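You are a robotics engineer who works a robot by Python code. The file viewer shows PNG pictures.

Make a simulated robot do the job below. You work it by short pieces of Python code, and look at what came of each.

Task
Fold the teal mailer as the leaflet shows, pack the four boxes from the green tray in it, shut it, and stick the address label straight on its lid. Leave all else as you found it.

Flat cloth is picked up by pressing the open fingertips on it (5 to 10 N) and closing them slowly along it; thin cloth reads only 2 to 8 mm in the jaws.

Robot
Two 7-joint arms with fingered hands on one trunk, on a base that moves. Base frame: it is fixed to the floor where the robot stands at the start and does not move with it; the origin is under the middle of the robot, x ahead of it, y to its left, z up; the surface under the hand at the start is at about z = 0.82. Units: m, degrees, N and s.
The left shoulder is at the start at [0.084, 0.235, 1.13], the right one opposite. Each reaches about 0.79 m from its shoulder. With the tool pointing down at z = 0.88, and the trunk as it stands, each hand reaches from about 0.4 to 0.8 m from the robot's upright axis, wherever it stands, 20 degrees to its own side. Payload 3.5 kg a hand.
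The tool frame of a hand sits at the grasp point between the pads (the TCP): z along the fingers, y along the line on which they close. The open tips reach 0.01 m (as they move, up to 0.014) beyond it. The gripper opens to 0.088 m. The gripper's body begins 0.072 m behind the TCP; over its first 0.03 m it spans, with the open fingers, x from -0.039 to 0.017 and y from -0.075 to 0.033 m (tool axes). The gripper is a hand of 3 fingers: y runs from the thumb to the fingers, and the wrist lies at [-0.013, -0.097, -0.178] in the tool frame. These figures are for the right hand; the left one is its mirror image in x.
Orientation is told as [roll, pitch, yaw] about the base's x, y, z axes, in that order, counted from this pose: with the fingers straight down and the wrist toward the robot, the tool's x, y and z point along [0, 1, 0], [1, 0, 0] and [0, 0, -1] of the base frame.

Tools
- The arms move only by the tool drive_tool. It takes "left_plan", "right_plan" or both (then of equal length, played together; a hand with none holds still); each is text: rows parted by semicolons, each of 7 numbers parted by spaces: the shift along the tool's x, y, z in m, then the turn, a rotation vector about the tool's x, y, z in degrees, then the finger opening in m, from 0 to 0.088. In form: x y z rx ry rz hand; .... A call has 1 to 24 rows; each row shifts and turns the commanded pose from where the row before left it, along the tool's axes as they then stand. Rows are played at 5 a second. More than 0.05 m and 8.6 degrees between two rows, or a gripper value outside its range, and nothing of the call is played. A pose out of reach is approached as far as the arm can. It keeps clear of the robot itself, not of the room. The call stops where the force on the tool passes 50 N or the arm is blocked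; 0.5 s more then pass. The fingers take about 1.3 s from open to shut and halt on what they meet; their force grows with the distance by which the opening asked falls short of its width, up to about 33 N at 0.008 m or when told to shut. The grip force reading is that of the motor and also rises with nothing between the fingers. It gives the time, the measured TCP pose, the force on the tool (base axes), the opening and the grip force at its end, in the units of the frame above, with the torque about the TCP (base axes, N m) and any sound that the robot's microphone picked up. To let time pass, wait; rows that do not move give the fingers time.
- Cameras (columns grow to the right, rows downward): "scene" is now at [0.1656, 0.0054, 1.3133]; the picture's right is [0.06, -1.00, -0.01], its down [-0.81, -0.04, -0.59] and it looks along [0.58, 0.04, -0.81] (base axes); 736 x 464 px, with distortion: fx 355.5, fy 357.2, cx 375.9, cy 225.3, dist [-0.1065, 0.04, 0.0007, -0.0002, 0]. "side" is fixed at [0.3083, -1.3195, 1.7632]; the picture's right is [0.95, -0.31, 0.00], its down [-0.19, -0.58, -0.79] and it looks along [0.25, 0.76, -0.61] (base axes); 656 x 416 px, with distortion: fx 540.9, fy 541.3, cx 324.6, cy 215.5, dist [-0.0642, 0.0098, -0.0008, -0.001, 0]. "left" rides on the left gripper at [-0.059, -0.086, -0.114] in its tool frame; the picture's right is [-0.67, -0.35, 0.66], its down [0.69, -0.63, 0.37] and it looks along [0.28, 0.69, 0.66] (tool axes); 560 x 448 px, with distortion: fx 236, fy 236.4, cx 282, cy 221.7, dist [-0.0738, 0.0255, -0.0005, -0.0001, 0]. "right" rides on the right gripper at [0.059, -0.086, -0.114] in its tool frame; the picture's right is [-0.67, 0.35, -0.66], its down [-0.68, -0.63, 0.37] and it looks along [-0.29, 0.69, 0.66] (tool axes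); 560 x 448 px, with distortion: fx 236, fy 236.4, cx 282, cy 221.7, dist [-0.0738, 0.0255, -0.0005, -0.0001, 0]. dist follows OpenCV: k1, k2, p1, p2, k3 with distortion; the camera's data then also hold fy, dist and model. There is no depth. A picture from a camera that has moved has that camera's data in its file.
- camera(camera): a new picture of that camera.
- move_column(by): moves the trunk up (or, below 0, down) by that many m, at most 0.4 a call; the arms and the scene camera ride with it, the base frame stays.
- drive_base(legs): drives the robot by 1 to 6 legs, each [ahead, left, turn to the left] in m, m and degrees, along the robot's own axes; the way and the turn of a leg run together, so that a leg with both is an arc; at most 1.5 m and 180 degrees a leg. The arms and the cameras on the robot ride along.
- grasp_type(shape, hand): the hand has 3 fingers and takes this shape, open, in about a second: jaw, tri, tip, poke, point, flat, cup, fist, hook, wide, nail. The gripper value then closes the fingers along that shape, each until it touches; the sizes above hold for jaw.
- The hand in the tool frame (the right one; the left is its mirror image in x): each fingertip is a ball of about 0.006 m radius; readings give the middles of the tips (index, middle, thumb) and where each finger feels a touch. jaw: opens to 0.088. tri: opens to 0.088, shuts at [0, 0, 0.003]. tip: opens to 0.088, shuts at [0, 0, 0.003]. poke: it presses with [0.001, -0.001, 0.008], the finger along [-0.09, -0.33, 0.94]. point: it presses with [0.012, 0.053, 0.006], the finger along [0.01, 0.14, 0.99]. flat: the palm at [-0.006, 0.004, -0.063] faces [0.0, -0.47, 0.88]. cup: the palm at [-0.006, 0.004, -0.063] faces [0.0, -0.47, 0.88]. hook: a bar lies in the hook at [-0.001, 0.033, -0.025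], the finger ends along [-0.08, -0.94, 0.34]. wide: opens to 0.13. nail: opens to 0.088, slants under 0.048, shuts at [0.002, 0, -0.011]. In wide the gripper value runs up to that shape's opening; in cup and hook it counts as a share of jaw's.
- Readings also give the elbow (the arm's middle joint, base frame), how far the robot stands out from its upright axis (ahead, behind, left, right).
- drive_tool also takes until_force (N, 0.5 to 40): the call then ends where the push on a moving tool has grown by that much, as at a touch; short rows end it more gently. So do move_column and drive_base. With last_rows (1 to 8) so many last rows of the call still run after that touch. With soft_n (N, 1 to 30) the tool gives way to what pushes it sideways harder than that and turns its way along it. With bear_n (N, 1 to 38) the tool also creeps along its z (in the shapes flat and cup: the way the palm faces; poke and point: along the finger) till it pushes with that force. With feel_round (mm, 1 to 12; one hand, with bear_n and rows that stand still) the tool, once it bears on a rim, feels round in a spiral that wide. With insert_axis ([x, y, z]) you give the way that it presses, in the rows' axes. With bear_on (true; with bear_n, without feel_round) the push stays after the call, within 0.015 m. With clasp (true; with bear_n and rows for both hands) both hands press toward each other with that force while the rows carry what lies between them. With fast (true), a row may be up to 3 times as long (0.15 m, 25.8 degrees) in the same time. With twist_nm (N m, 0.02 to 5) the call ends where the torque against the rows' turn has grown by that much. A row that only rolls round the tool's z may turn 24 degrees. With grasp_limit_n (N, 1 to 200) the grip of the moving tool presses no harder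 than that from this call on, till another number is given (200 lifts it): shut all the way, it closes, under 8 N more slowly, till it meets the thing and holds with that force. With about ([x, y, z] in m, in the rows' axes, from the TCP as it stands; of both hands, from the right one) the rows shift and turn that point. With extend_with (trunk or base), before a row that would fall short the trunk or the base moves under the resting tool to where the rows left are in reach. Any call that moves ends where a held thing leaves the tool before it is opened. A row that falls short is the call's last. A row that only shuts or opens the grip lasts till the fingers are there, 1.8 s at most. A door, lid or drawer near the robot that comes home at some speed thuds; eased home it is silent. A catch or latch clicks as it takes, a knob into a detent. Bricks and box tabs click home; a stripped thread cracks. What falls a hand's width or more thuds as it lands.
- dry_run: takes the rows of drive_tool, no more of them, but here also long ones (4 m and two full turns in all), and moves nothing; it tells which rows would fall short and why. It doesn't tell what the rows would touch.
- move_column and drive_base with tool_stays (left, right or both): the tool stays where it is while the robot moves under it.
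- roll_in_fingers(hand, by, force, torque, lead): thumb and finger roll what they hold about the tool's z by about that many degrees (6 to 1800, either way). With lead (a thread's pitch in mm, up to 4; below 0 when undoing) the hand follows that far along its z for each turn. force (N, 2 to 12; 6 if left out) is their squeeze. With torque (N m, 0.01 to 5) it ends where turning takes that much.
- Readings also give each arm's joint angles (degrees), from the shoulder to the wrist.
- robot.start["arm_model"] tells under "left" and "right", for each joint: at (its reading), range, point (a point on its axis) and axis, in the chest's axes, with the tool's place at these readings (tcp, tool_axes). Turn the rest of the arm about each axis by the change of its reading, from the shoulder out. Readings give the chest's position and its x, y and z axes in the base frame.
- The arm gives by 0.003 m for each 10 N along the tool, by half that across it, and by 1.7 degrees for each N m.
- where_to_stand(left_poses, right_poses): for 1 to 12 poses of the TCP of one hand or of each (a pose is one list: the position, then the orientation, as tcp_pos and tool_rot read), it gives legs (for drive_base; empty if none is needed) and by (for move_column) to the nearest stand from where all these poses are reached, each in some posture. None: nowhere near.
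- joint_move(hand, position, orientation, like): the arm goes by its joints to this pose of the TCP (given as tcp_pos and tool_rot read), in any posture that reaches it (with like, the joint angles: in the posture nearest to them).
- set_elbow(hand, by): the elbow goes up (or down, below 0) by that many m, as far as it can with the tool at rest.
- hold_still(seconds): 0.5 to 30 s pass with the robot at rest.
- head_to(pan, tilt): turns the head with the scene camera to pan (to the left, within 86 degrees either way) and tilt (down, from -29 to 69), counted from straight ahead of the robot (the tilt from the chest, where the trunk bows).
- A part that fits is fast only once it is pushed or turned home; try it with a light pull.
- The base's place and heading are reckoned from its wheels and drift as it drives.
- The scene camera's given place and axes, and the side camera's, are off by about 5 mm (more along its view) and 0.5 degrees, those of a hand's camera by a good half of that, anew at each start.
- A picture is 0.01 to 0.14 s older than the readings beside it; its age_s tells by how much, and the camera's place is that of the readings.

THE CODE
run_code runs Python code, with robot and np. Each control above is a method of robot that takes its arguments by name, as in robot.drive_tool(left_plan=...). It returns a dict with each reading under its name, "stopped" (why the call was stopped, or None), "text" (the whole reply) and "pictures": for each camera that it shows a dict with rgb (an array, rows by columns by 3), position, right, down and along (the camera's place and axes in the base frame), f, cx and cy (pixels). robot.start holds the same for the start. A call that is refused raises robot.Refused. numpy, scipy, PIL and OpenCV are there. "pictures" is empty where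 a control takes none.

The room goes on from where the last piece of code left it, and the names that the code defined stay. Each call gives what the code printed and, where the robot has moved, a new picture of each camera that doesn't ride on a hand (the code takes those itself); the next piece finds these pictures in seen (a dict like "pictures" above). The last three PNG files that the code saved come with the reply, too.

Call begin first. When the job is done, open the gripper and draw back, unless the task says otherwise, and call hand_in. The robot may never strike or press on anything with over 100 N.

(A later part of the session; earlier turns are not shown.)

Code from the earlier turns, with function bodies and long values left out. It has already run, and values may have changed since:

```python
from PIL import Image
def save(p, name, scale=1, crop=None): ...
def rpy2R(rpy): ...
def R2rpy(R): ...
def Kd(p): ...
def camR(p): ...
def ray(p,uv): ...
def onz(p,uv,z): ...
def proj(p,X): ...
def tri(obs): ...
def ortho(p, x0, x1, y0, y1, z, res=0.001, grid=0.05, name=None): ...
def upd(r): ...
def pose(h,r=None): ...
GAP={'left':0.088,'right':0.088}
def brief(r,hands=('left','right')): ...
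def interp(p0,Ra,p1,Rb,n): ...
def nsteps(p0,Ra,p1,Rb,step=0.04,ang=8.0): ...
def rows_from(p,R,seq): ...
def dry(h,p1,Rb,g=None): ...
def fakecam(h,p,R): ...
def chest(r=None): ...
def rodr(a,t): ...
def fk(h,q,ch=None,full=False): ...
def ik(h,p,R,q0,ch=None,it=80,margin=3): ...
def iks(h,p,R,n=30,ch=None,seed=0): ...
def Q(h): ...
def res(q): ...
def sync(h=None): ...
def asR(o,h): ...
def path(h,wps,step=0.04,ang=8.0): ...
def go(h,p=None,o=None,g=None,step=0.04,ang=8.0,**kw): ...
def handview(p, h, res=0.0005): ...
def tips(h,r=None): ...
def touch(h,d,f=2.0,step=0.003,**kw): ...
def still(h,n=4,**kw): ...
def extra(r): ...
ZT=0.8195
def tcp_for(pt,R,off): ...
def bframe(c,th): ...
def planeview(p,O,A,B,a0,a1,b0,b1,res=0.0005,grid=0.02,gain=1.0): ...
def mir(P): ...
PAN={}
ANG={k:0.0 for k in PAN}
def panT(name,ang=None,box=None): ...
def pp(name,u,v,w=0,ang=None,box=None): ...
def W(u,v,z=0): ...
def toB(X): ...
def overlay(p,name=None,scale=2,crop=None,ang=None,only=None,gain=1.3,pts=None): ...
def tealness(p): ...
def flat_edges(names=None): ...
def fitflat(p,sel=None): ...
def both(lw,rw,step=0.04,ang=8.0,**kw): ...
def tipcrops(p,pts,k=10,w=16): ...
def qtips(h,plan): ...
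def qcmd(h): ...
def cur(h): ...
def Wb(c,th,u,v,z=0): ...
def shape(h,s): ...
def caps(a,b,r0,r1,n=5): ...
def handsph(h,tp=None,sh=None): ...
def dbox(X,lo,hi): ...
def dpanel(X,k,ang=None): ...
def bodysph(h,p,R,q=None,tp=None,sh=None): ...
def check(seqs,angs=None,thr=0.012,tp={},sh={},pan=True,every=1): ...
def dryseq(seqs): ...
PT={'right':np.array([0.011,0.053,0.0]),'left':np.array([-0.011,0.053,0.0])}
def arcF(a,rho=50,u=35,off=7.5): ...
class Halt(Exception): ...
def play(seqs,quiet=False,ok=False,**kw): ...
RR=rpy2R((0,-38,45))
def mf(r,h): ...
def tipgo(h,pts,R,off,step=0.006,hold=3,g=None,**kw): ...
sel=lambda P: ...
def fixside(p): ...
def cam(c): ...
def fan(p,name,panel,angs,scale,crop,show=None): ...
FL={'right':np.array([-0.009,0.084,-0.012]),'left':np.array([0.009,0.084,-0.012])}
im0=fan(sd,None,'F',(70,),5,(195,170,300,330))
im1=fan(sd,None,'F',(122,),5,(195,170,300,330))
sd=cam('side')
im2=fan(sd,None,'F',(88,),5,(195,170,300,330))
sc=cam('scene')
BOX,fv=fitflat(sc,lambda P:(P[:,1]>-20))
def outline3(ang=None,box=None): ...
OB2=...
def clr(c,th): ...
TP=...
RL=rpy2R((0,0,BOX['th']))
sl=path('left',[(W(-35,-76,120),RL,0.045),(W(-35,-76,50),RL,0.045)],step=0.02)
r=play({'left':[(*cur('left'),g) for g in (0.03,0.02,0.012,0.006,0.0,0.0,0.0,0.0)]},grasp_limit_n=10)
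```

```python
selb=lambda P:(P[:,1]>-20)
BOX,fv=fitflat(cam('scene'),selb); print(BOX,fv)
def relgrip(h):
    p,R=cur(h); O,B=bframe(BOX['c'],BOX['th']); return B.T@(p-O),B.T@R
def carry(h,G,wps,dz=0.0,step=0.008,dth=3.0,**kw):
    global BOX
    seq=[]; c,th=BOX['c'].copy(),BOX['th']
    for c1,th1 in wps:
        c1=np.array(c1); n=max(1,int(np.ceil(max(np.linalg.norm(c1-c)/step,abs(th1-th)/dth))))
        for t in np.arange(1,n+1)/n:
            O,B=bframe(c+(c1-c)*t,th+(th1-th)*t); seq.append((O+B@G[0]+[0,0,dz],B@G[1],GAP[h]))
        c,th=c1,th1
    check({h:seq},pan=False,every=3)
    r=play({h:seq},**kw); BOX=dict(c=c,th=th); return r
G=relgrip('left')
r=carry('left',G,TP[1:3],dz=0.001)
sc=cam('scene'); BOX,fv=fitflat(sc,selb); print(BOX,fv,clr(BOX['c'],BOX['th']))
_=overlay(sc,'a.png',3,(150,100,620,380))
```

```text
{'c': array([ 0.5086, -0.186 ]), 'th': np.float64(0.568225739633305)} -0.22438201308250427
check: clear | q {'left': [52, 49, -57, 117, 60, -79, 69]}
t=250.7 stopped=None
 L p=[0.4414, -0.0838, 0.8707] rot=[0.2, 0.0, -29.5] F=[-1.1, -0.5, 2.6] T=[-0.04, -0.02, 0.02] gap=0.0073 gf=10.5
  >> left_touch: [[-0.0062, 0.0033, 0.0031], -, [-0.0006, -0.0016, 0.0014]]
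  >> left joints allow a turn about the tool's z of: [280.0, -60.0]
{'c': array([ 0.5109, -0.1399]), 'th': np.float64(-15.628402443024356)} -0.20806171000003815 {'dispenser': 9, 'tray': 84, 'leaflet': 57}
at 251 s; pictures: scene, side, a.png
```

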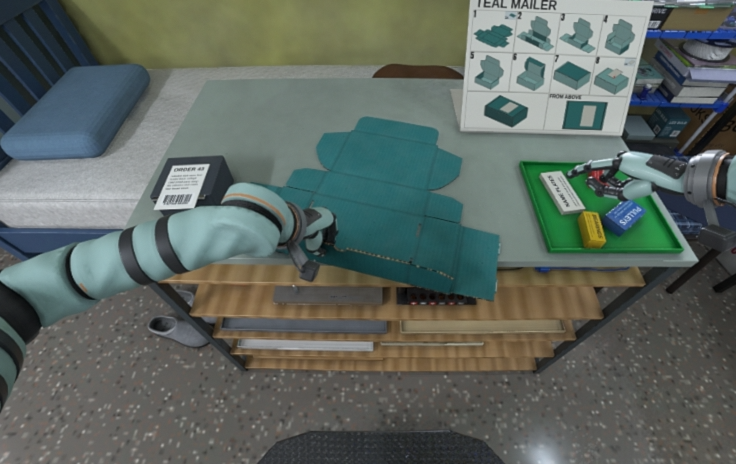

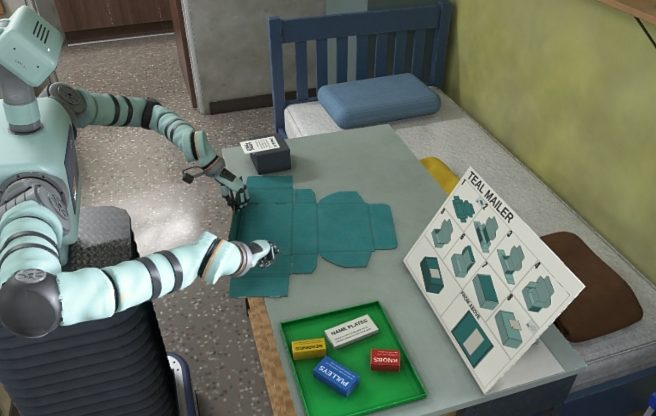

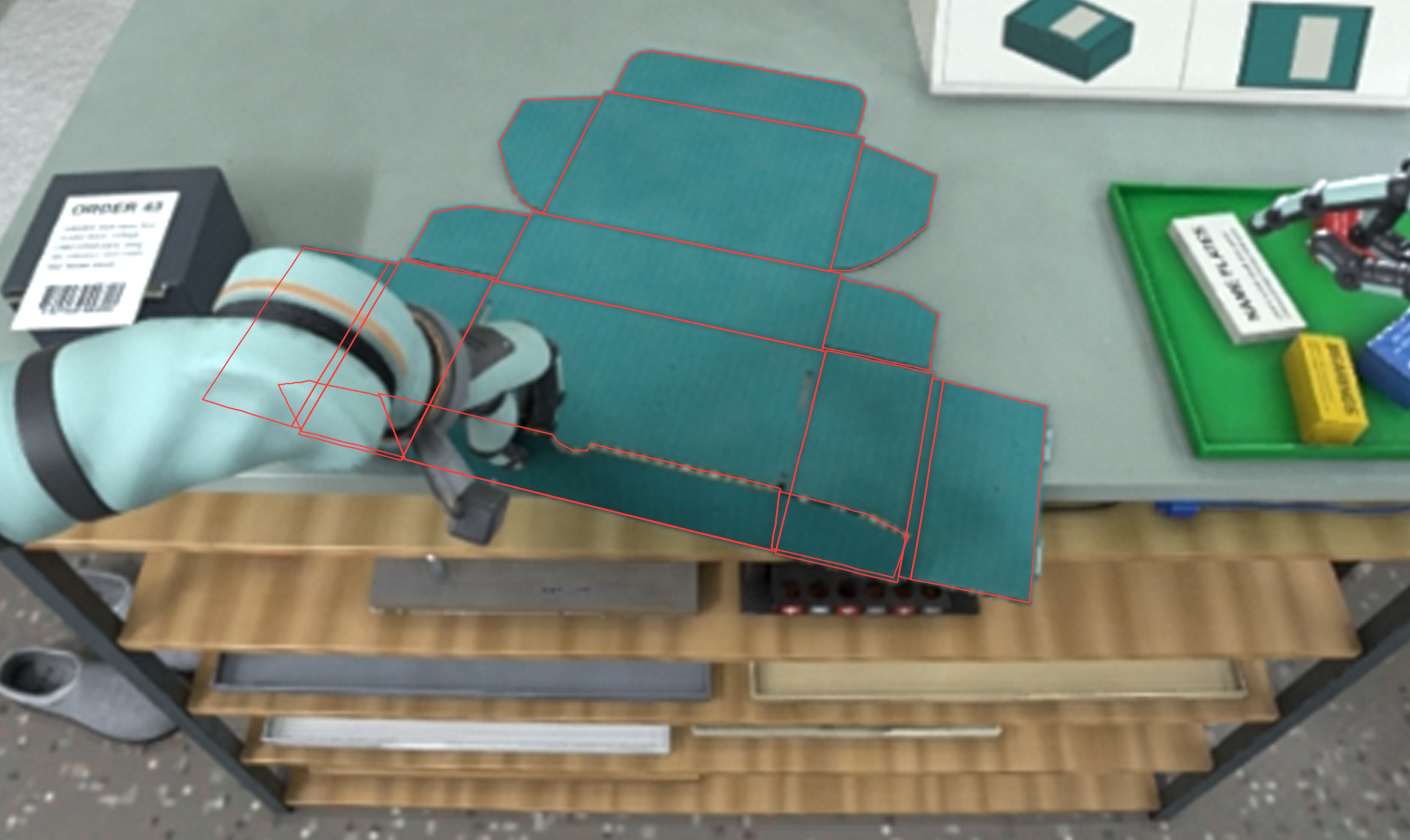

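```python
r=go('left',cur('left')[0]+[0,-0.004,0.0015],quiet=True); r=still('left',5); print(mf(r,'left'))
for wp in [((0.497,-0.158),-26),((0.497,-0.148),-37)]:
    BOX,fv=fitflat(cam('scene'),selb); G=relgrip('left')
    r=carry('left',G,[wp],step=0.005,dth=2,quiet=True); r=still('left',4)
    sc=cam('scene'); BOX,fv=fitflat(sc,selb); print(BOX,fv,clr(BOX['c'],BOX['th']),mf(r,'left'),r['left_tool_rot'],r['left_touch'])
_=overlay(sc,'a.png',3,(150,100,620,380))
```

```text
[ 0.07  0.09 -0.43]
check: clear | q {'left': [52, 50, -57, 115, 65, -72, 54]}
{'c': array([ 0.5044, -0.1504]), 'th': np.float64(-19.21357556345103)} -0.2135256826877594 {'dispenser': 14, 'tray': 74, 'leaflet': 30} [0.39 0.38 0.63] [0.1, -0.1, -40.1] [[-0.0073, 0.0039, 0.0038], None, [0.0006, -0.0022, 0.0005]]
check: clear | q {'left': [55, 54, -57, 108, 83, -60, 20]}
{'c': array([ 0.5008, -0.1456]), 'th': np.float64(-34.765813327360505)} -0.23235641419887543 {'dispenser': 15, 'tray': 60, 'leaflet': 37} [ 0.55 -0.15 -0.11] [-0.2, -0.1, -57.9] [[-0.0073, 0.0038, 0.0025], None, [-0.0002, -0.0033, 0.0006]]
at 258 s; pictures: scene, side, a.png
```

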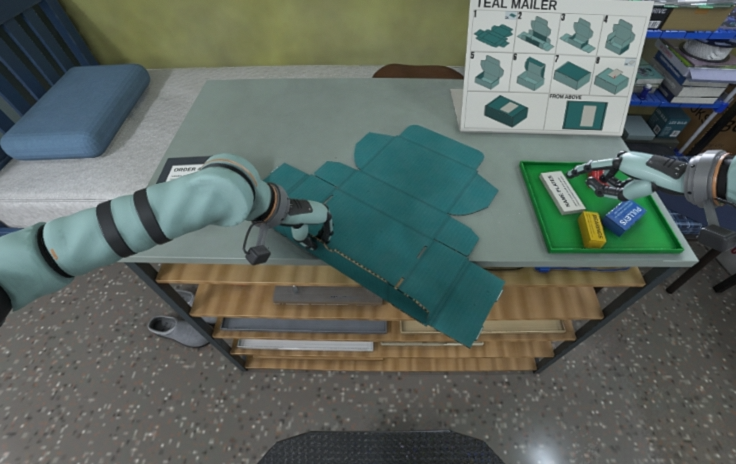

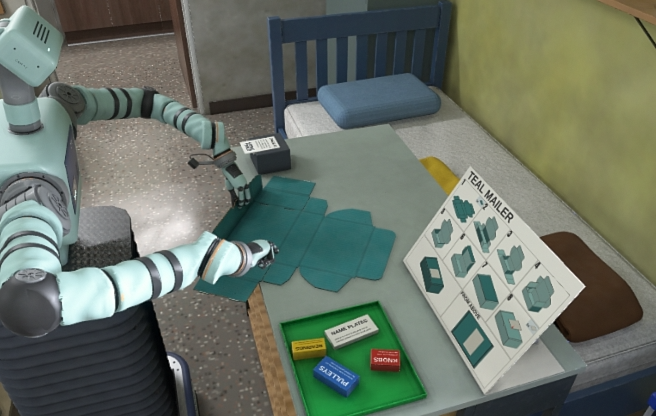

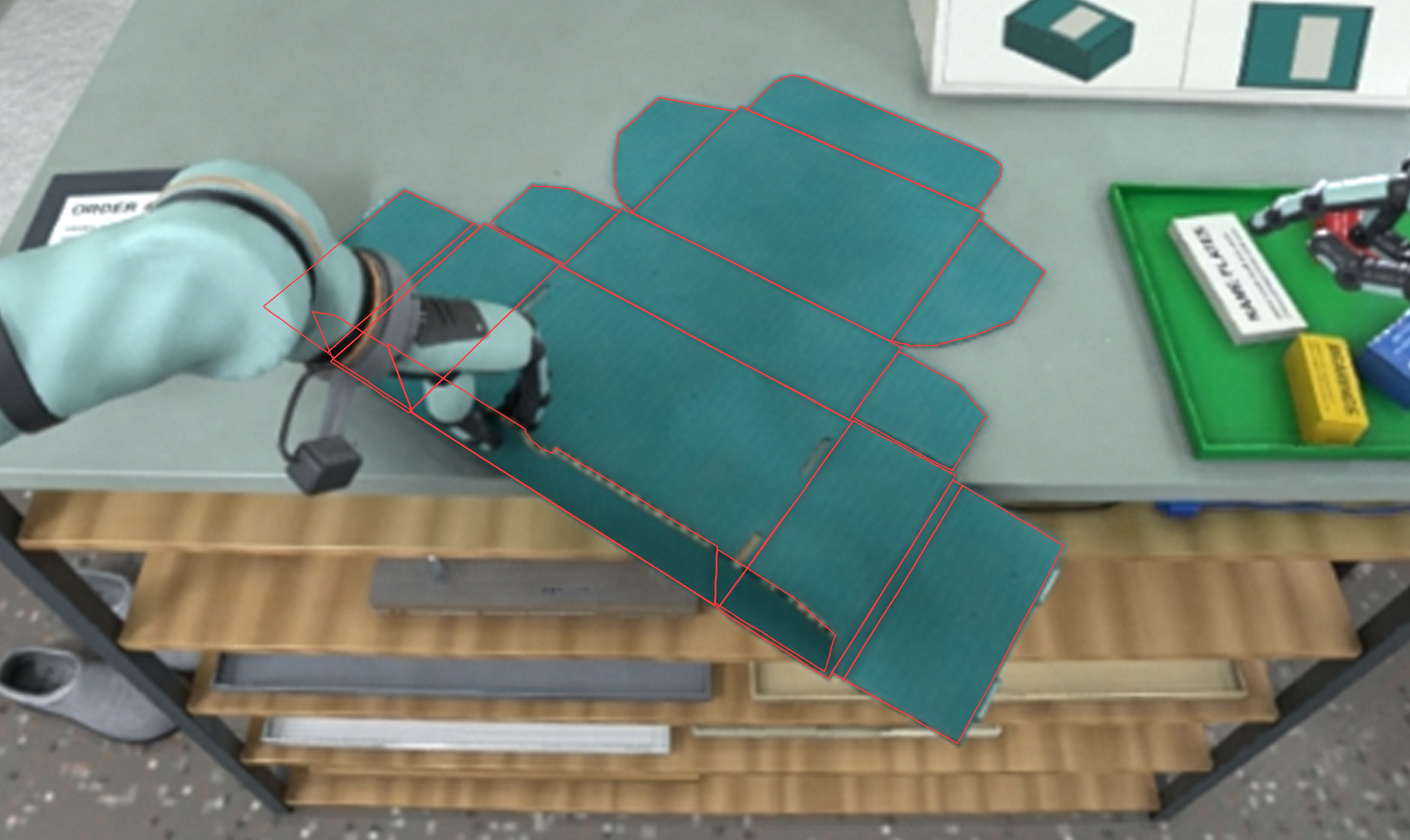

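```python
for wp in [((0.503,-0.132),-49),((0.517,-0.108),-63),((0.53,-0.09),-77),((0.535,-0.085),-88)]:
    G=relgrip('left')
    r=carry('left',G,[wp],step=0.005,dth=2,quiet=True); r=still('left',4)
    sc=cam('scene'); BOX,fv=fitflat(sc,selb); print(BOX,fv,clr(BOX['c'],BOX['th']),mf(r,'left'),r['left_tool_rot'],r.get('left_touch'))
    if fv>-0.17 or abs(BOX['th']-wp[1])>8: break
_=overlay(sc,'a.png',3,(150,100,620,420))
```

```text
check: clear | q {'left': [56, 53, -55, 97, 103, -63, -11]}
{'c': array([ 0.5002, -0.1326]), 'th': np.float64(-52.47377715237549)} -0.24204805493354797 {'dispenser': 43, 'tray': 25, 'leaflet': 37} [ 0.22 -0.03  0.17] [-0.1, -0.1, -72.2] [[-0.0069, 0.0025, 0.0024], None, [0.0004, -0.0025, 0.0008]]
check: clear | q {'left': [58, 50, -52, 82, 119, -73, -31]}
{'c': array([ 0.5113, -0.1084]), 'th': np.float64(-66.80628394796032)} -0.2515255808830261 {'dispenser': 84, 'tray': 25, 'leaflet': 77} [0.49 0.02 0.44] [-0.2, -0.1, -82.7] [[-0.0061, 0.0026, 0.0032], [0.0068, -0.0009, 0.0019], [0.0015, -0.002, 0.001]]
check: clear | q {'left': [64, 43, -51, 63, 129, -87, -47]}
{'c': array([ 0.5262, -0.0886]), 'th': np.float64(-79.82736023334752)} -0.25704848766326904 {'dispenser': 110, 'tray': 40, 'leaflet': 100} [ 0.26 -0.04 -0.13] [0.1, -0.2, -92.9] [[-0.005, 0.0013, 0.0027], [0.0088, -0.0005, 0.002], [0.0001, -0.0017, 0.0012]]
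check: clear | q {'left': [69, 36, -51, 45, 135, -98, -57]}
{'c': array([ 0.5374, -0.0857]), 'th': np.float64(-86.9499439626724)} -0.2586331367492676 {'dispenser': 127, 'tray': 47, 'leaflet': 105} [ 0.06 -0.08 -0.05] [-0.2, 0.0, -101.0] [[-0.0038, 0.0014, 0.0031], [0.008, 0.0, 0.0025], [0.0009, -0.0022, 0.0011]]
at 268 s; pictures: scene, side, a.png
```

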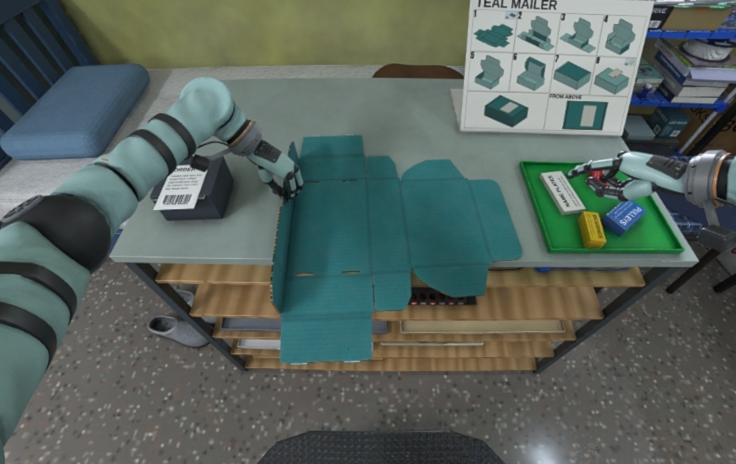

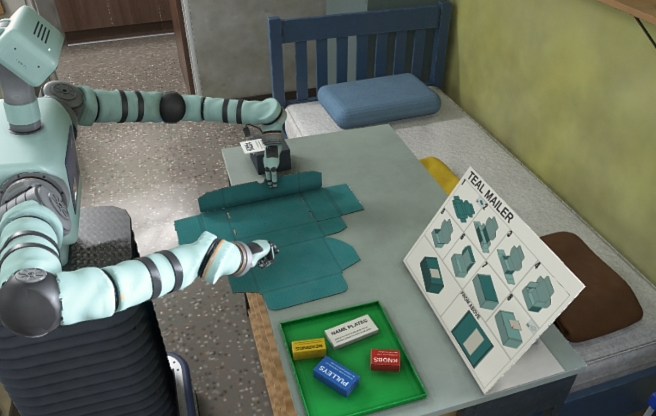

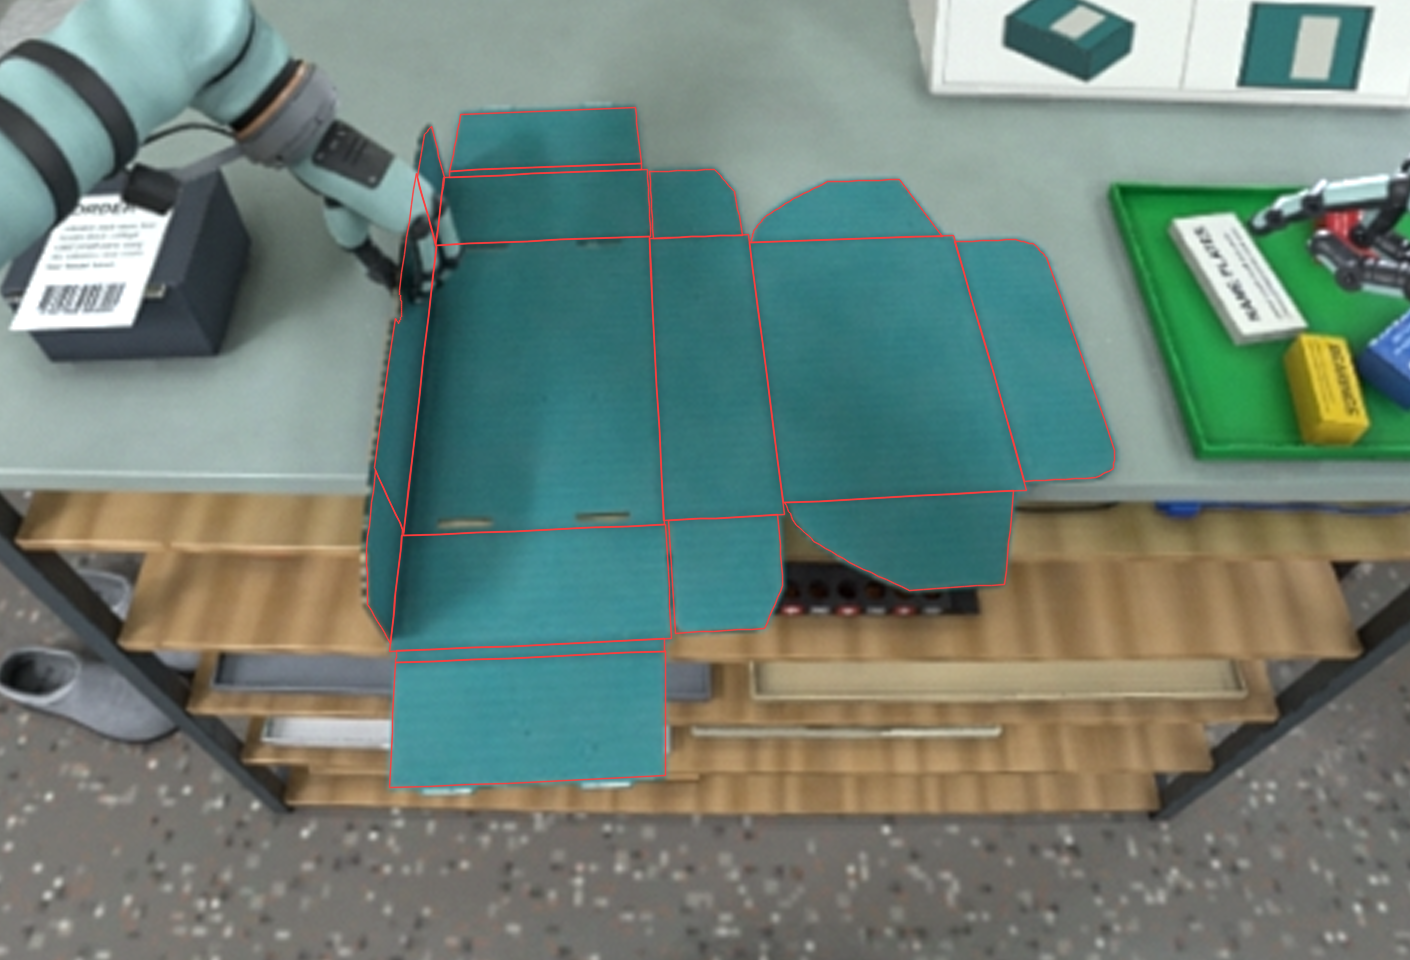

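```python
r=carry('left',relgrip('left'),[((0.516,-0.085),-89)],step=0.005,dth=2,quiet=True)
r=play({'left':[(*cur('left'),g) for g in (0.015,0.03,0.04,0.04)]},quiet=True)
r=go('left',cur('left')[0]+[0,0,0.07],quiet=True)
r=go('left',(0.50,0.0,0.97),(0,0,-75),quiet=True)
shape('left','point')
sc=cam('scene'); BOX,fv=fitflat(sc,selb); print(BOX,fv)
A=dict(ANG); A['B']=130
def clearance(h,p,R,A,names=None,tp=None,sh=None):
    Bs=bodysph(h,p,R,None,tp,sh); X=np.array([b[1] for b in Bs]); rr=np.array([b[2] for b in Bs]); o={}
    for k in names or PAN:
        d=dpanel(X,k,A)-rr; o[k]=(round(d.min()*1000),Bs[d.argmin()][0])
    return o
for v in (0,15):
  for yaw in (-90,-70):
    for pit in (0,-8):
        R=rpy2R((0,pit,yaw)); print(v,yaw,pit,clearance('left',tcp_for(W(20,v,9),R,PT['left']),R,A,['F','eFR','B','lid','tuck','dR']))
```

```text
check: clear | q {'left': [66, 39, -51, 54, 134, -97, -54]}
{'c': array([ 0.5179, -0.0852]), 'th': np.float64(-87.58481997651086)} -0.2668350338935852
0 -90 0 {'F': (-10, 'thumb'), 'eFR': (81, 'cam'), 'B': (26, 'index'), 'lid': (13, 'flange'), 'tuck': (0, 'wrist'), 'dR': (77, 'cam')}
0 -90 -8 {'F': (-13, 'thumb'), 'eFR': (82, 'cam'), 'B': (31, 'index'), 'lid': (27, 'index'), 'tuck': (32, 'wrist'), 'dR': (87, 'index')}
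0 -70 0 {'F': (-9, 'thumb'), 'eFR': (52, 'cam'), 'B': (26, 'index'), 'lid': (16, 'flange'), 'tuck': (1, 'wrist'), 'dR': (47, 'cam')}
0 -70 -8 {'F': (-13, 'thumb'), 'eFR': (48, 'cam'), 'B': (32, 'index'), 'lid': (27, 'index'), 'tuck': (33, 'wrist'), 'dR': (66, 'flange')}
15 -90 0 {'F': (4, 'thumb'), 'eFR': (72, 'cam'), 'B': (11, 'index'), 'lid': (2, 'flange'), 'tuck': (-11, 'wrist'), 'dR': (65, 'cam')}
15 -90 -8 {'F': (-9, 'thumb'), 'eFR': (71, 'cam'), 'B': (17, 'index'), 'lid': (15, 'index'), 'tuck': (21, 'wrist'), 'dR': (83, 'index')}
15 -70 0 {'F': (6, 'thumb'), 'eFR': (44, 'cam'), 'B': (12, 'index'), 'lid': (4, 'flange'), 'tuck': (-10, 'wrist'), 'dR': (34, 'cam')}
15 -70 -8 {'F': (-8, 'thumb'), 'eFR': (36, 'cam'), 'B': (17, 'index'), 'lid': (16, 'index'), 'tuck': (21, 'wrist'), 'dR': (57, 'flange')}
at 275 s; pictures: scene, side
```

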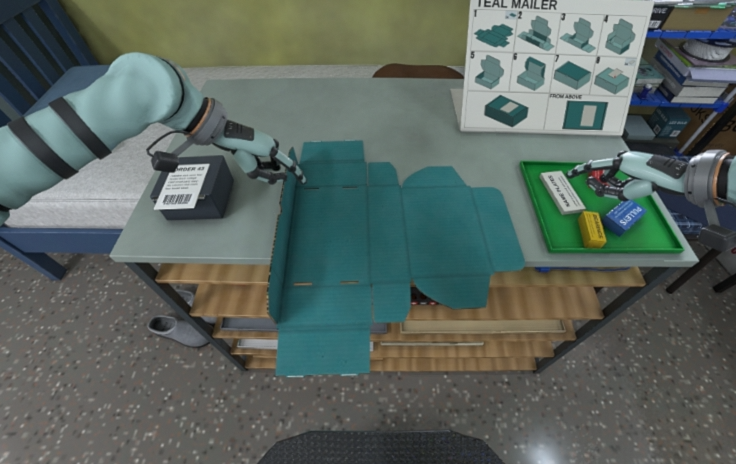

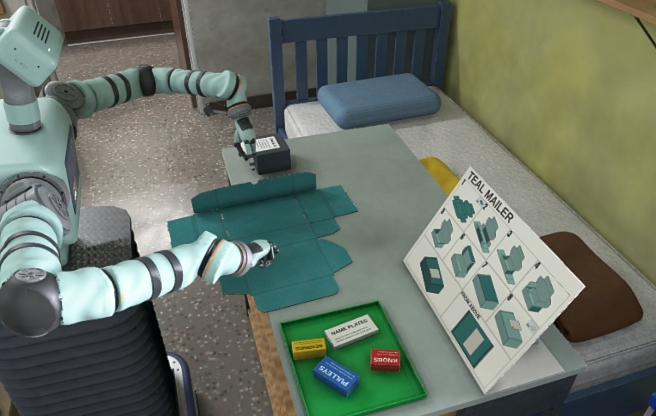

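```python
TIPS={'point':np.array([[0.011,0.053,0.0],[-0.008,-0.006,-0.046],[0.0156,0.027,-0.023]]),'poke':np.array([[0.002,0.001,0.002],[-0.008,-0.003,-0.039],[0.006,-0.001,-0.034]]),
      'flat':np.array([[0.009,0.079,-0.019],[-0.009,0.084,-0.012],[0.039,0.044,-0.038]])}
def TPS(h,s): return TIPS[s]*np.array([1 if h=='right' else -1,1,1])
rg=np.random.default_rng(0); out=[]
for s in ('point','poke'):
  for i in range(500):
    v=rg.uniform(-30,25); rpy=(rg.uniform(-25,10),rg.uniform(-25,10),rg.uniform(-90,0)); R=rpy2R(rpy); tp=TPS('left',s)
    c=clearance('left',tcp_for(W(20,v,9),R,tp[0]),R,A,['F','eFR','B','eBR','lid','tuck','dR'],tp,s)
    out.append((min(x[0] for x in c.values()),s,round(v),np.round(rpy),{k:x for k,x in c.items() if x[0]<25}))
out.sort(key=lambda a:-a[0])
for o in out[:10]: print(o)
```

```text
(5, 'poke', -12, array([-15.,  -8., -42.]), {'F': (5, 'palm'), 'lid': (7, 'cam'), 'tuck': (9, 'wrist'), 'dR': (5, 'cam')})
(4, 'poke', -8, array([-11., -12., -45.]), {'F': (4, 'palm'), 'B': (24, 'index'), 'lid': (4, 'index'), 'tuck': (12, 'wrist'), 'dR': (12, 'cam')})
(4, 'poke', -20, array([-12.,  -6., -46.]), {'F': (5, 'thumb'), 'lid': (10, 'cam'), 'tuck': (4, 'wrist'), 'dR': (8, 'cam')})
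(3, 'point', 17, array([-25.,   6., -60.]), {'F': (3, 'thumb'), 'B': (18, 'index'), 'lid': (14, 'cam'), 'tuck': (5, 'wrist')})
(3, 'poke', -8, array([ -3., -19., -43.]), {'F': (3, 'palm'), 'eFR': (8, 'cam'), 'B': (23, 'index'), 'lid': (3, 'index'), 'tuck': (14, 'wrist'), 'dR': (19, 'cam')})
(3, 'poke', -5, array([-15., -12., -50.]), {'F': (3, 'palm'), 'B': (21, 'index'), 'lid': (3, 'index'), 'tuck': (18, 'wrist'), 'dR': (19, 'cam')})
(3, 'poke', -11, array([-19.,  -6., -61.]), {'F': (7, 'palm'), 'B': (21, 'index'), 'lid': (3, 'index'), 'tuck': (12, 'wrist')})
(2, 'point', 17, array([  9., -10., -53.]), {'F': (2, 'palm'), 'eFR': (5, 'cam'), 'B': (14, 'index'), 'lid': (13, 'flange'), 'tuck': (5, 'wrist'), 'dR': (15, 'flange')})
(2, 'poke', -15, array([ -6., -13., -62.]), {'F': (2, 'thumb'), 'B': (24, 'middle'), 'lid': (4, 'index'), 'tuck': (22, 'wrist')})
(2, 'poke', -19, array([ -6., -10., -58.]), {'F': (2, 'thumb'), 'lid': (5, 'index'), 'tuck': (12, 'wrist')})
at 275 s; pictures: none, as the robot has not moved
```

```python
RL=rpy2R((0,-4,-80))
r=play({'left':path('left',[(tcp_for(W(25,14,110),RL,PT['left']),RL),(tcp_for(W(25,14,18),RL,PT['left']),RL)],step=0.02)})
r=touch('left',(0,0,-0.014),2.5,step=0.002,quiet=True)
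r=play({'left':[(*cur('left'),0.088)]*8},bear_n=14,bear_on=True); print(toB(tips('left')))
shape('right','flat')
RR=rpy2R((0,-45,55))
sr=path('right',[(tcp_for(W(215,300,90),RR,FL['right']),RR),(tcp_for(W(205,290,-45),RR,FL['right']),RR),(tcp_for(W(98,200,-32),RR,FL['right']),RR)])
check({'right':sr}); dryseq({'right':sr})
```

```text
t=277.5 stopped=None
 L p=[0.4952, -0.048, 0.8333] rot=[0.0, -4.2, -80.1] F=[-0.1, -0.2, 0.2] T=[0.0, 0.01, 0.0] gap=0.0806 gf=0.1
  >> left joints allow a turn about the tool's z of: [210.0, -150.0]
t=279.6 stopped=stopped in row 7 (left hand): the force on the tool changed by as much as was asked; the commanded pose now lies on the row's line, as far along as the tool got
 L p=[0.4953, -0.0482, 0.8233] rot=[0.0, -4.5, -80.1] F=[-0.8, 0.7, 1.8] T=[-0.08, -0.04, 0.0] gap=0.0001 gf=0.1
  >> left_touch: [[-0.0113, 0.0529, 0.0041], -, -]
  >> left joints allow a turn about the tool's z of: [200.0, -170.0]
  >> stopped in row 7 (left hand): the force on the tool changed by as much as was asked; the commanded pose now lies on the row's line, as far along as the tool got
t=281.7 stopped=None
 L p=[0.4958, -0.0492, 0.821] rot=[-0.1, -5.7, -80.2] F=[-2.1, 4.5, 12.7] T=[-0.77, 0.04, -0.09] gap=0.0001 gf=0.1
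  >> left_mean force: [-0.53, 3.91, 10.72]
  >> left_still pressing with: 14
  >> left_touch: [[-0.0141, 0.0559, 0.0024], -, -]
  >> right_mean force: [0.09, -0.04, -0.03]
  >> left joints allow a turn about the tool's z of: [200.0, -170.0]
[[ 25.5932  17.9209   7.2821]
 [ 13.9551 -47.771   49.9364]
 [ 33.1399 -11.8209  26.5581]]
check: clear | q {'right': [2, 27, -18, 83, 137, -48, -96]}
every row is in reach
at 283 s; pictures: scene, side
```

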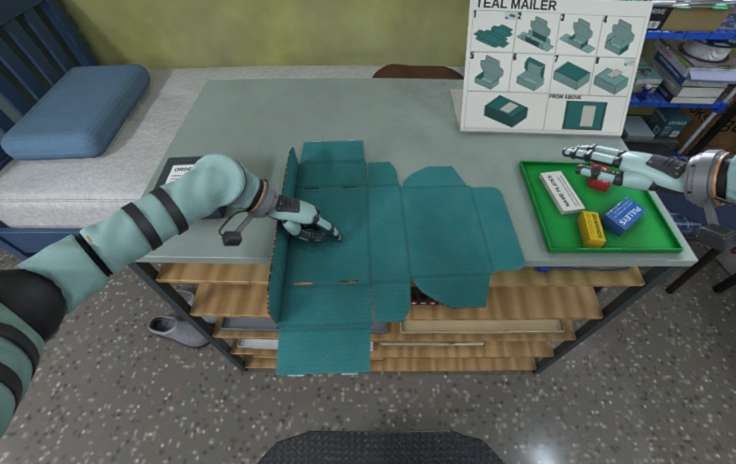

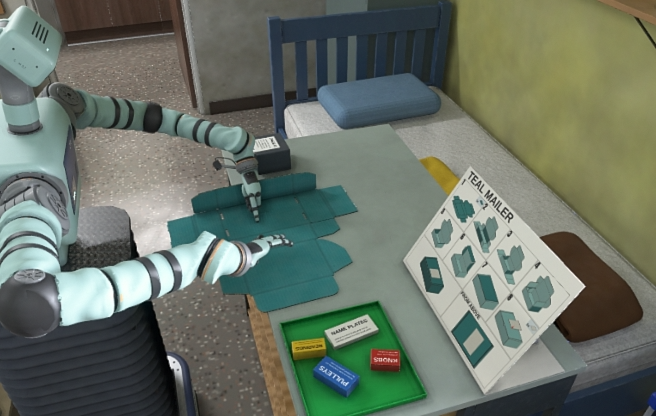

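```python
r=play({'right':sr}); r=still('right',4); print(mf(r,'left'),toB(tips('left')[0]),r['left_touch'],r['left_tool_rot']); print(toB(tips('right')),r['right_elbow'])
save(cam('right'),'a.png',2)
```

```text
t=286.0 stopped=None
 R p=[0.3908, -0.3268, 0.7206] rot=[0.2, -44.9, 54.6] F=[-0.1, 0.1, -0.3] T=[-0.01, -0.03, 0.0] gap=0.0001 gf=0.1
  >> left_still pressing with: 14
  >> left_touch: [[-0.0132, 0.0556, 0.0036], -, -]
  >> right joints allow a turn about the tool's z of: [300.0, -360.0]
[-1.24  0.88 13.17] [24.078  16.2339  9.2046] [[-0.0135, 0.0562, 0.0032], None, None] [-0.1, -5.8, -80.0]
[[119.08   196.6742 -27.0661]
 [ 98.3732 200.9549 -24.7957]
 [160.1762 212.223  -37.0556]] [0.0265, -0.5369, 0.886]
at 287 s; pictures: scene, side, a.png
```

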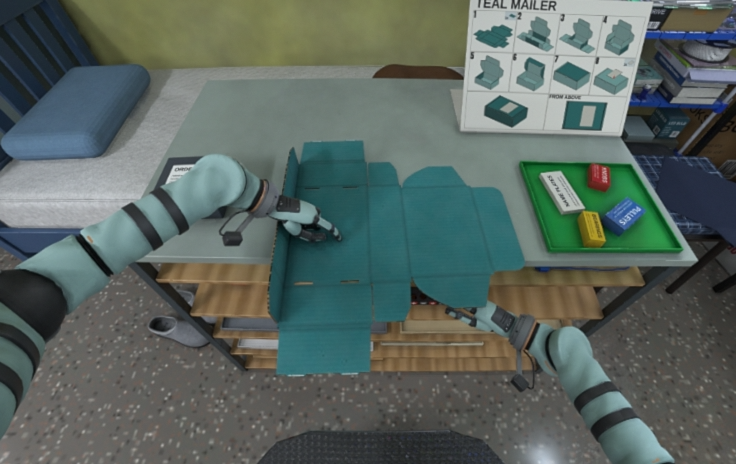

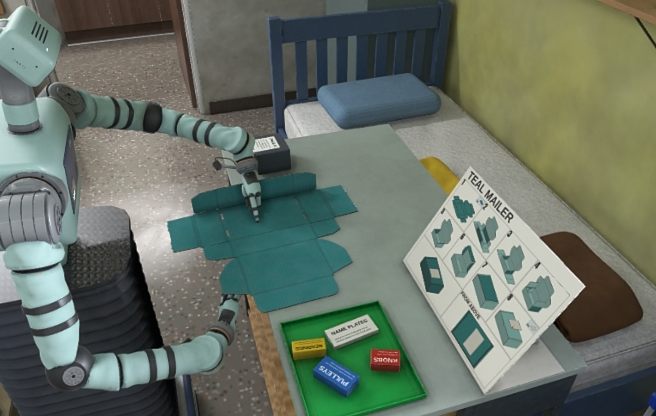

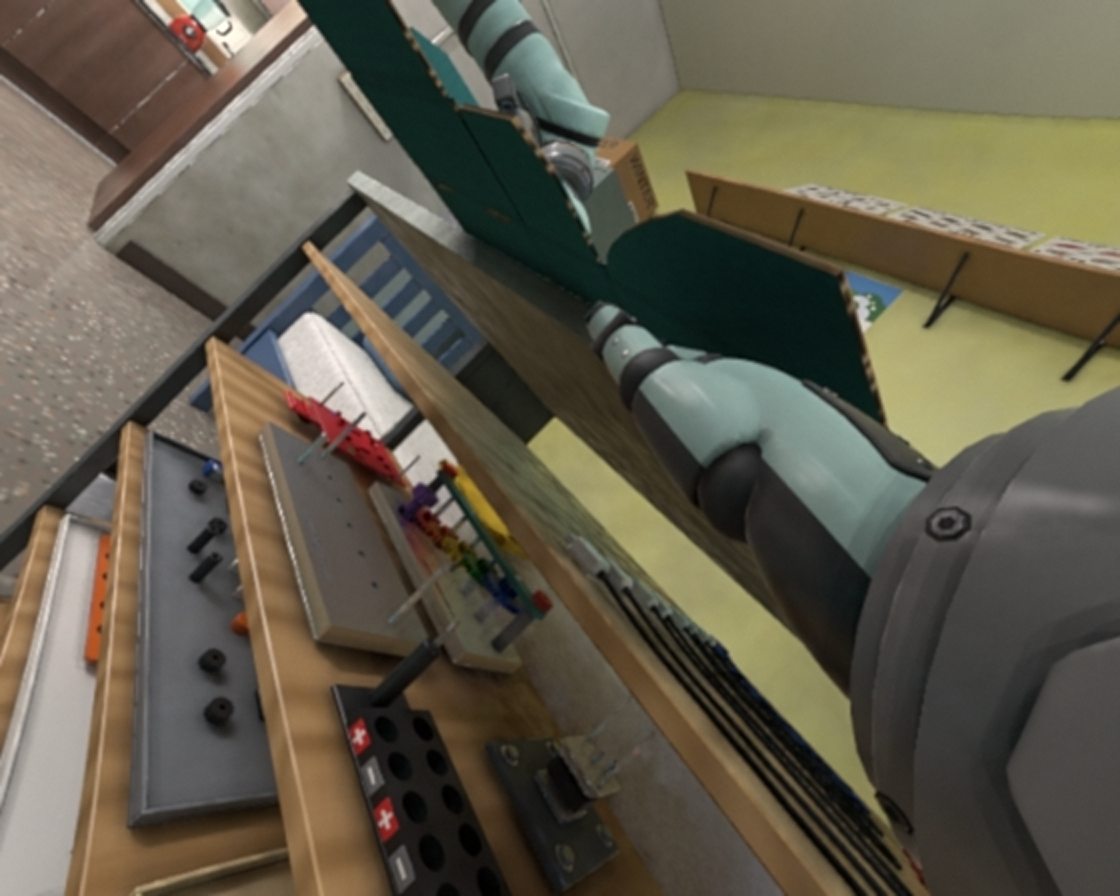

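```python
def arcB(a,rho,u,off=7.5):
    a=np.radians(a); return W(u,76+rho*np.cos(a)+off*np.sin(a),1+rho*np.sin(a)-off*np.cos(a))
FL={'right':np.array([-0.009,0.087,-0.015]),'left':np.array([0.009,0.087,-0.015])}
def tpath(h,wps,off,step=0.008,ang=4,hold=3):
    s=path(h,[(tcp_for(x,rpy2R(o),off),rpy2R(o)) for x,o in wps],step=step,ang=ang); return s+[s[-1]]*hold
segs=[[(arcB(0,124,98),(0,-45,55)),(arcB(12,124,96),(0,-45,55))],[(arcB(25,122,75),(0,-45,56)),(arcB(40,118,55),(0,-43,58))],[(arcB(55,112,45),(0,-40,62)),(arcB(72,105,40),(0,-35,66))]]
for sg in segs:
    s=tpath('right',sg,FL['right'],hold=4); check({'right':s},pan=False,every=3)
    r=play({'right':s},quiet=True); print(mf(r,'right'),mf(r,'left'),toB(tips('right')[1]),r.get('right_touch'),toB(tips('left')[0]))
    if np.linalg.norm(mf(r,'right'))>7: break
A=dict(ANG); A['B']=68; A['lid']=10
_=overlay(cam('scene'),'a.png',3,(150,60,620,420),A)
```

```text
check: clear | q {'right': [1, 30, -17, 94, 128, -43, -85]}
[-0.41  0.29 -2.03] [-1.25  0.69 14.94] [ 96.4651 200.6681  22.0775] [None, [-0.005, 0.0911, -0.0221], None] [24.8513 16.3384  7.4992]
check: clear | q {'right': [12, 38, -25, 99, 121, -35, -70]}
[-0.48 -1.45 -1.93] [-0.78  0.74 14.  ] [ 53.9787 172.8892  76.1883] [[0.0136, 0.0878, -0.0211], [-0.0053, 0.0965, -0.0166], None] [25.5085 16.3096  7.4455]
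check: clear | q {'right': [28, 45, -38, 101, 108, -34, -47]}
[-0.31 -2.22 -0.04] [-1.21  1.01 14.69] [ 39.7925 115.8659 102.1789] [None, [-0.0065, 0.096, -0.016], None] [25.0452 16.2387  6.8808]
at 296 s; pictures: scene, side, a.png
```

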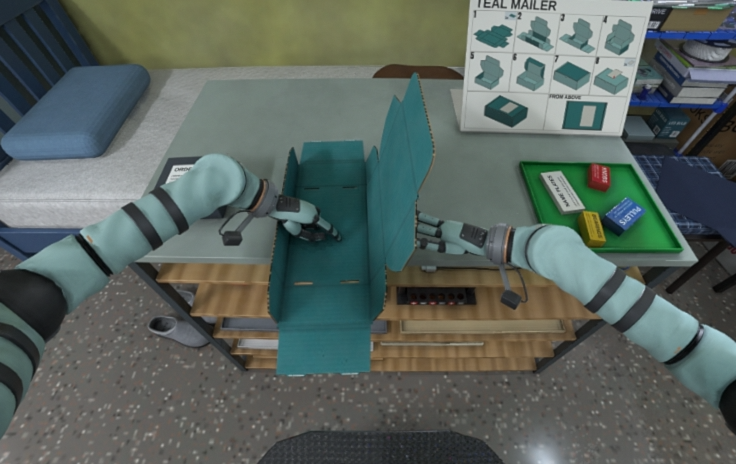

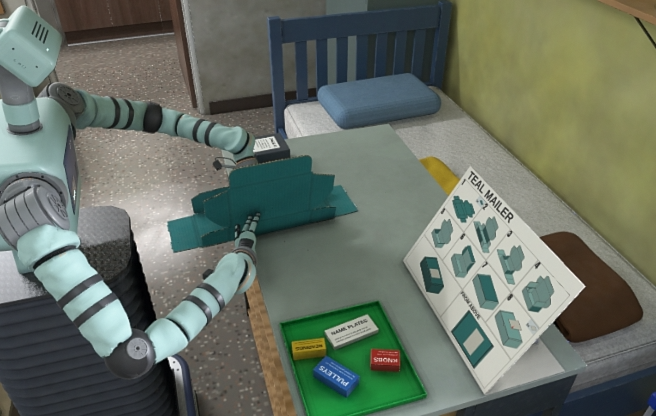

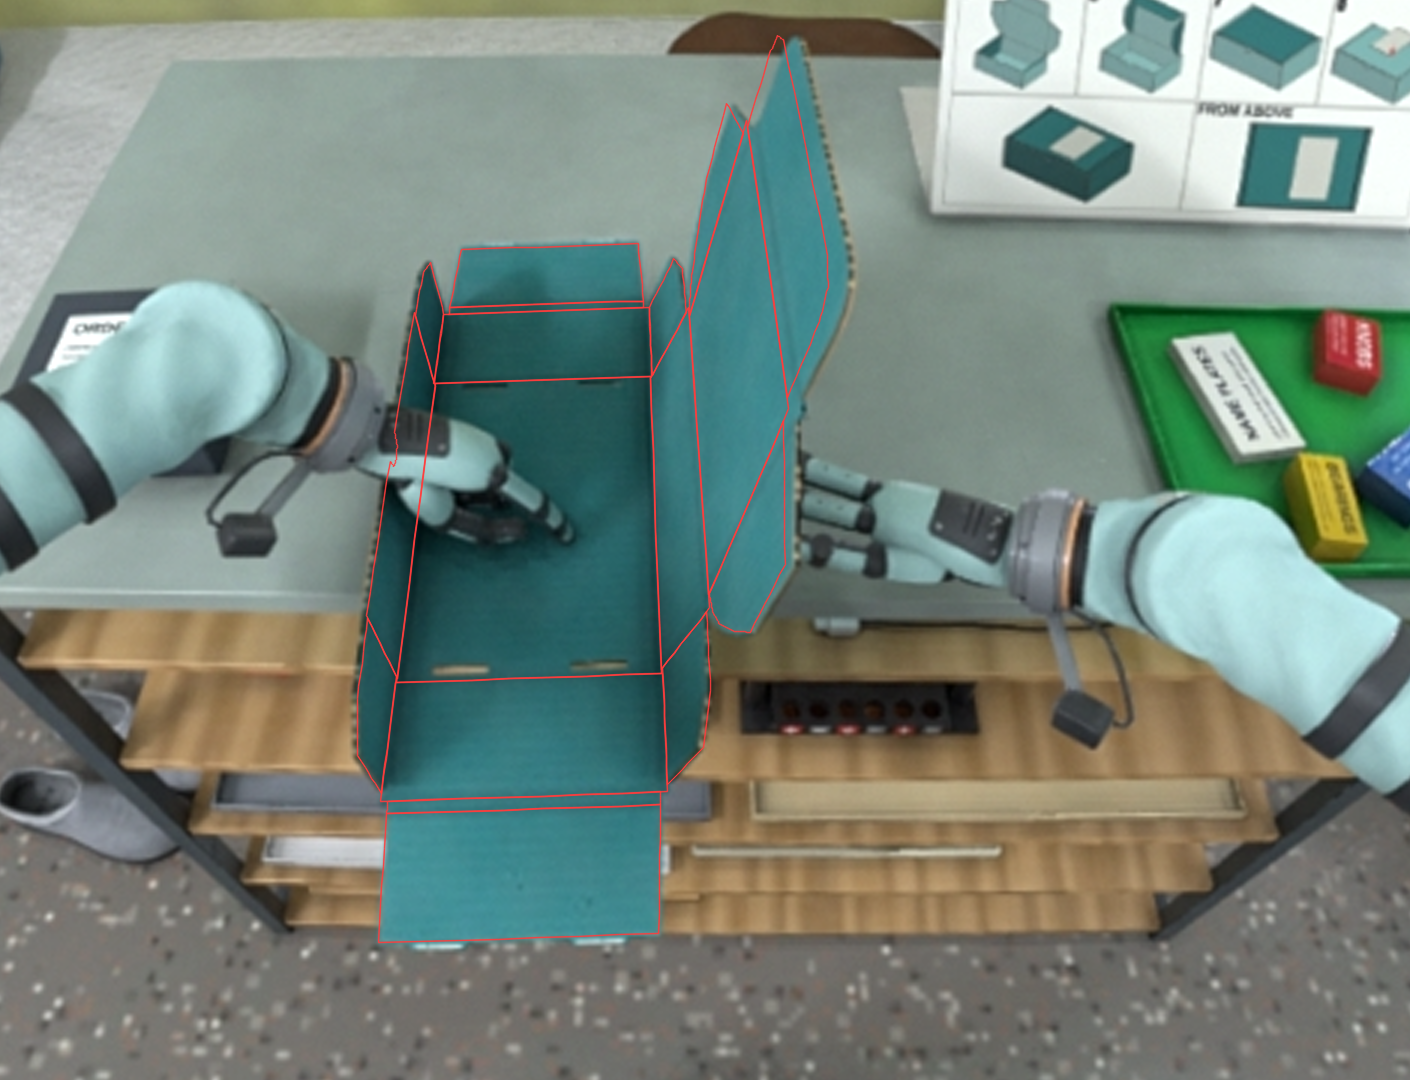

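```python
segs=[[(arcB(85,102,38),(0,-32,68)),(arcB(97,100,35),(0,-30,70))],
      [(arcB(75,100,35),(0,-30,70)),(arcB(54,95,35),(0,-30,70)),(arcB(50,57,32),(0,-25,70))],
      [(arcB(70,57,32),(0,-25,70)),(arcB(90,57,32),(0,-25,70))],[(arcB(108,57,32),(0,-22,70))]]
for sg in segs:
    s=tpath('right',sg,FL['right'],hold=4); check({'right':s},pan=False,every=3)
    r=play({'right':s},quiet=True); print(mf(r,'right'),mf(r,'left'),toB(tips('right')[1]),r.get('right_touch'),toB(tips('left')[0]))
    if np.linalg.norm(mf(r,'right'))>8: break
A=dict(ANG); A['B']=108; A['lid']=2
_=overlay(cam('scene'),'a.png',3,(150,60,620,420),A)
```

```text
check: clear | q {'right': [38, 44, -45, 100, 101, -36, -34]}
[-0.74 -1.77  0.44] [-0.79  0.66 14.37] [ 34.6816  71.3509 104.0233] [None, [-0.0064, 0.096, -0.0157], None] [25.1844 16.1895  8.2622]
check: clear | q {'right': [34, 45, -44, 92, 110, -41, -47]}
[-0.09  0.11  0.14] [-0.93  0.83 14.12] [ 31.2802 117.5164  45.113 ] None [24.9312 16.1883  7.913 ]
check: clear | q {'right': [38, 43, -47, 95, 101, -38, -36]}
[ 0.71 -2.62 -0.96] [-1.17  0.68 14.54] [29.6372 82.4231 60.7213] [None, [-0.006, 0.0961, -0.0161], None] [25.5791 16.4955  7.1593]
check: clear | q {'right': [42, 44, -52, 97, 94, -37, -26]}
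[ 0.3  -2.92 -0.25] [-0.63  1.16 14.15] [28.8697 63.5972 63.0493] [None, [-0.0047, 0.0967, -0.018], None] [25.5735 17.6298  7.5136]
at 307 s; pictures: scene, side, a.png
```

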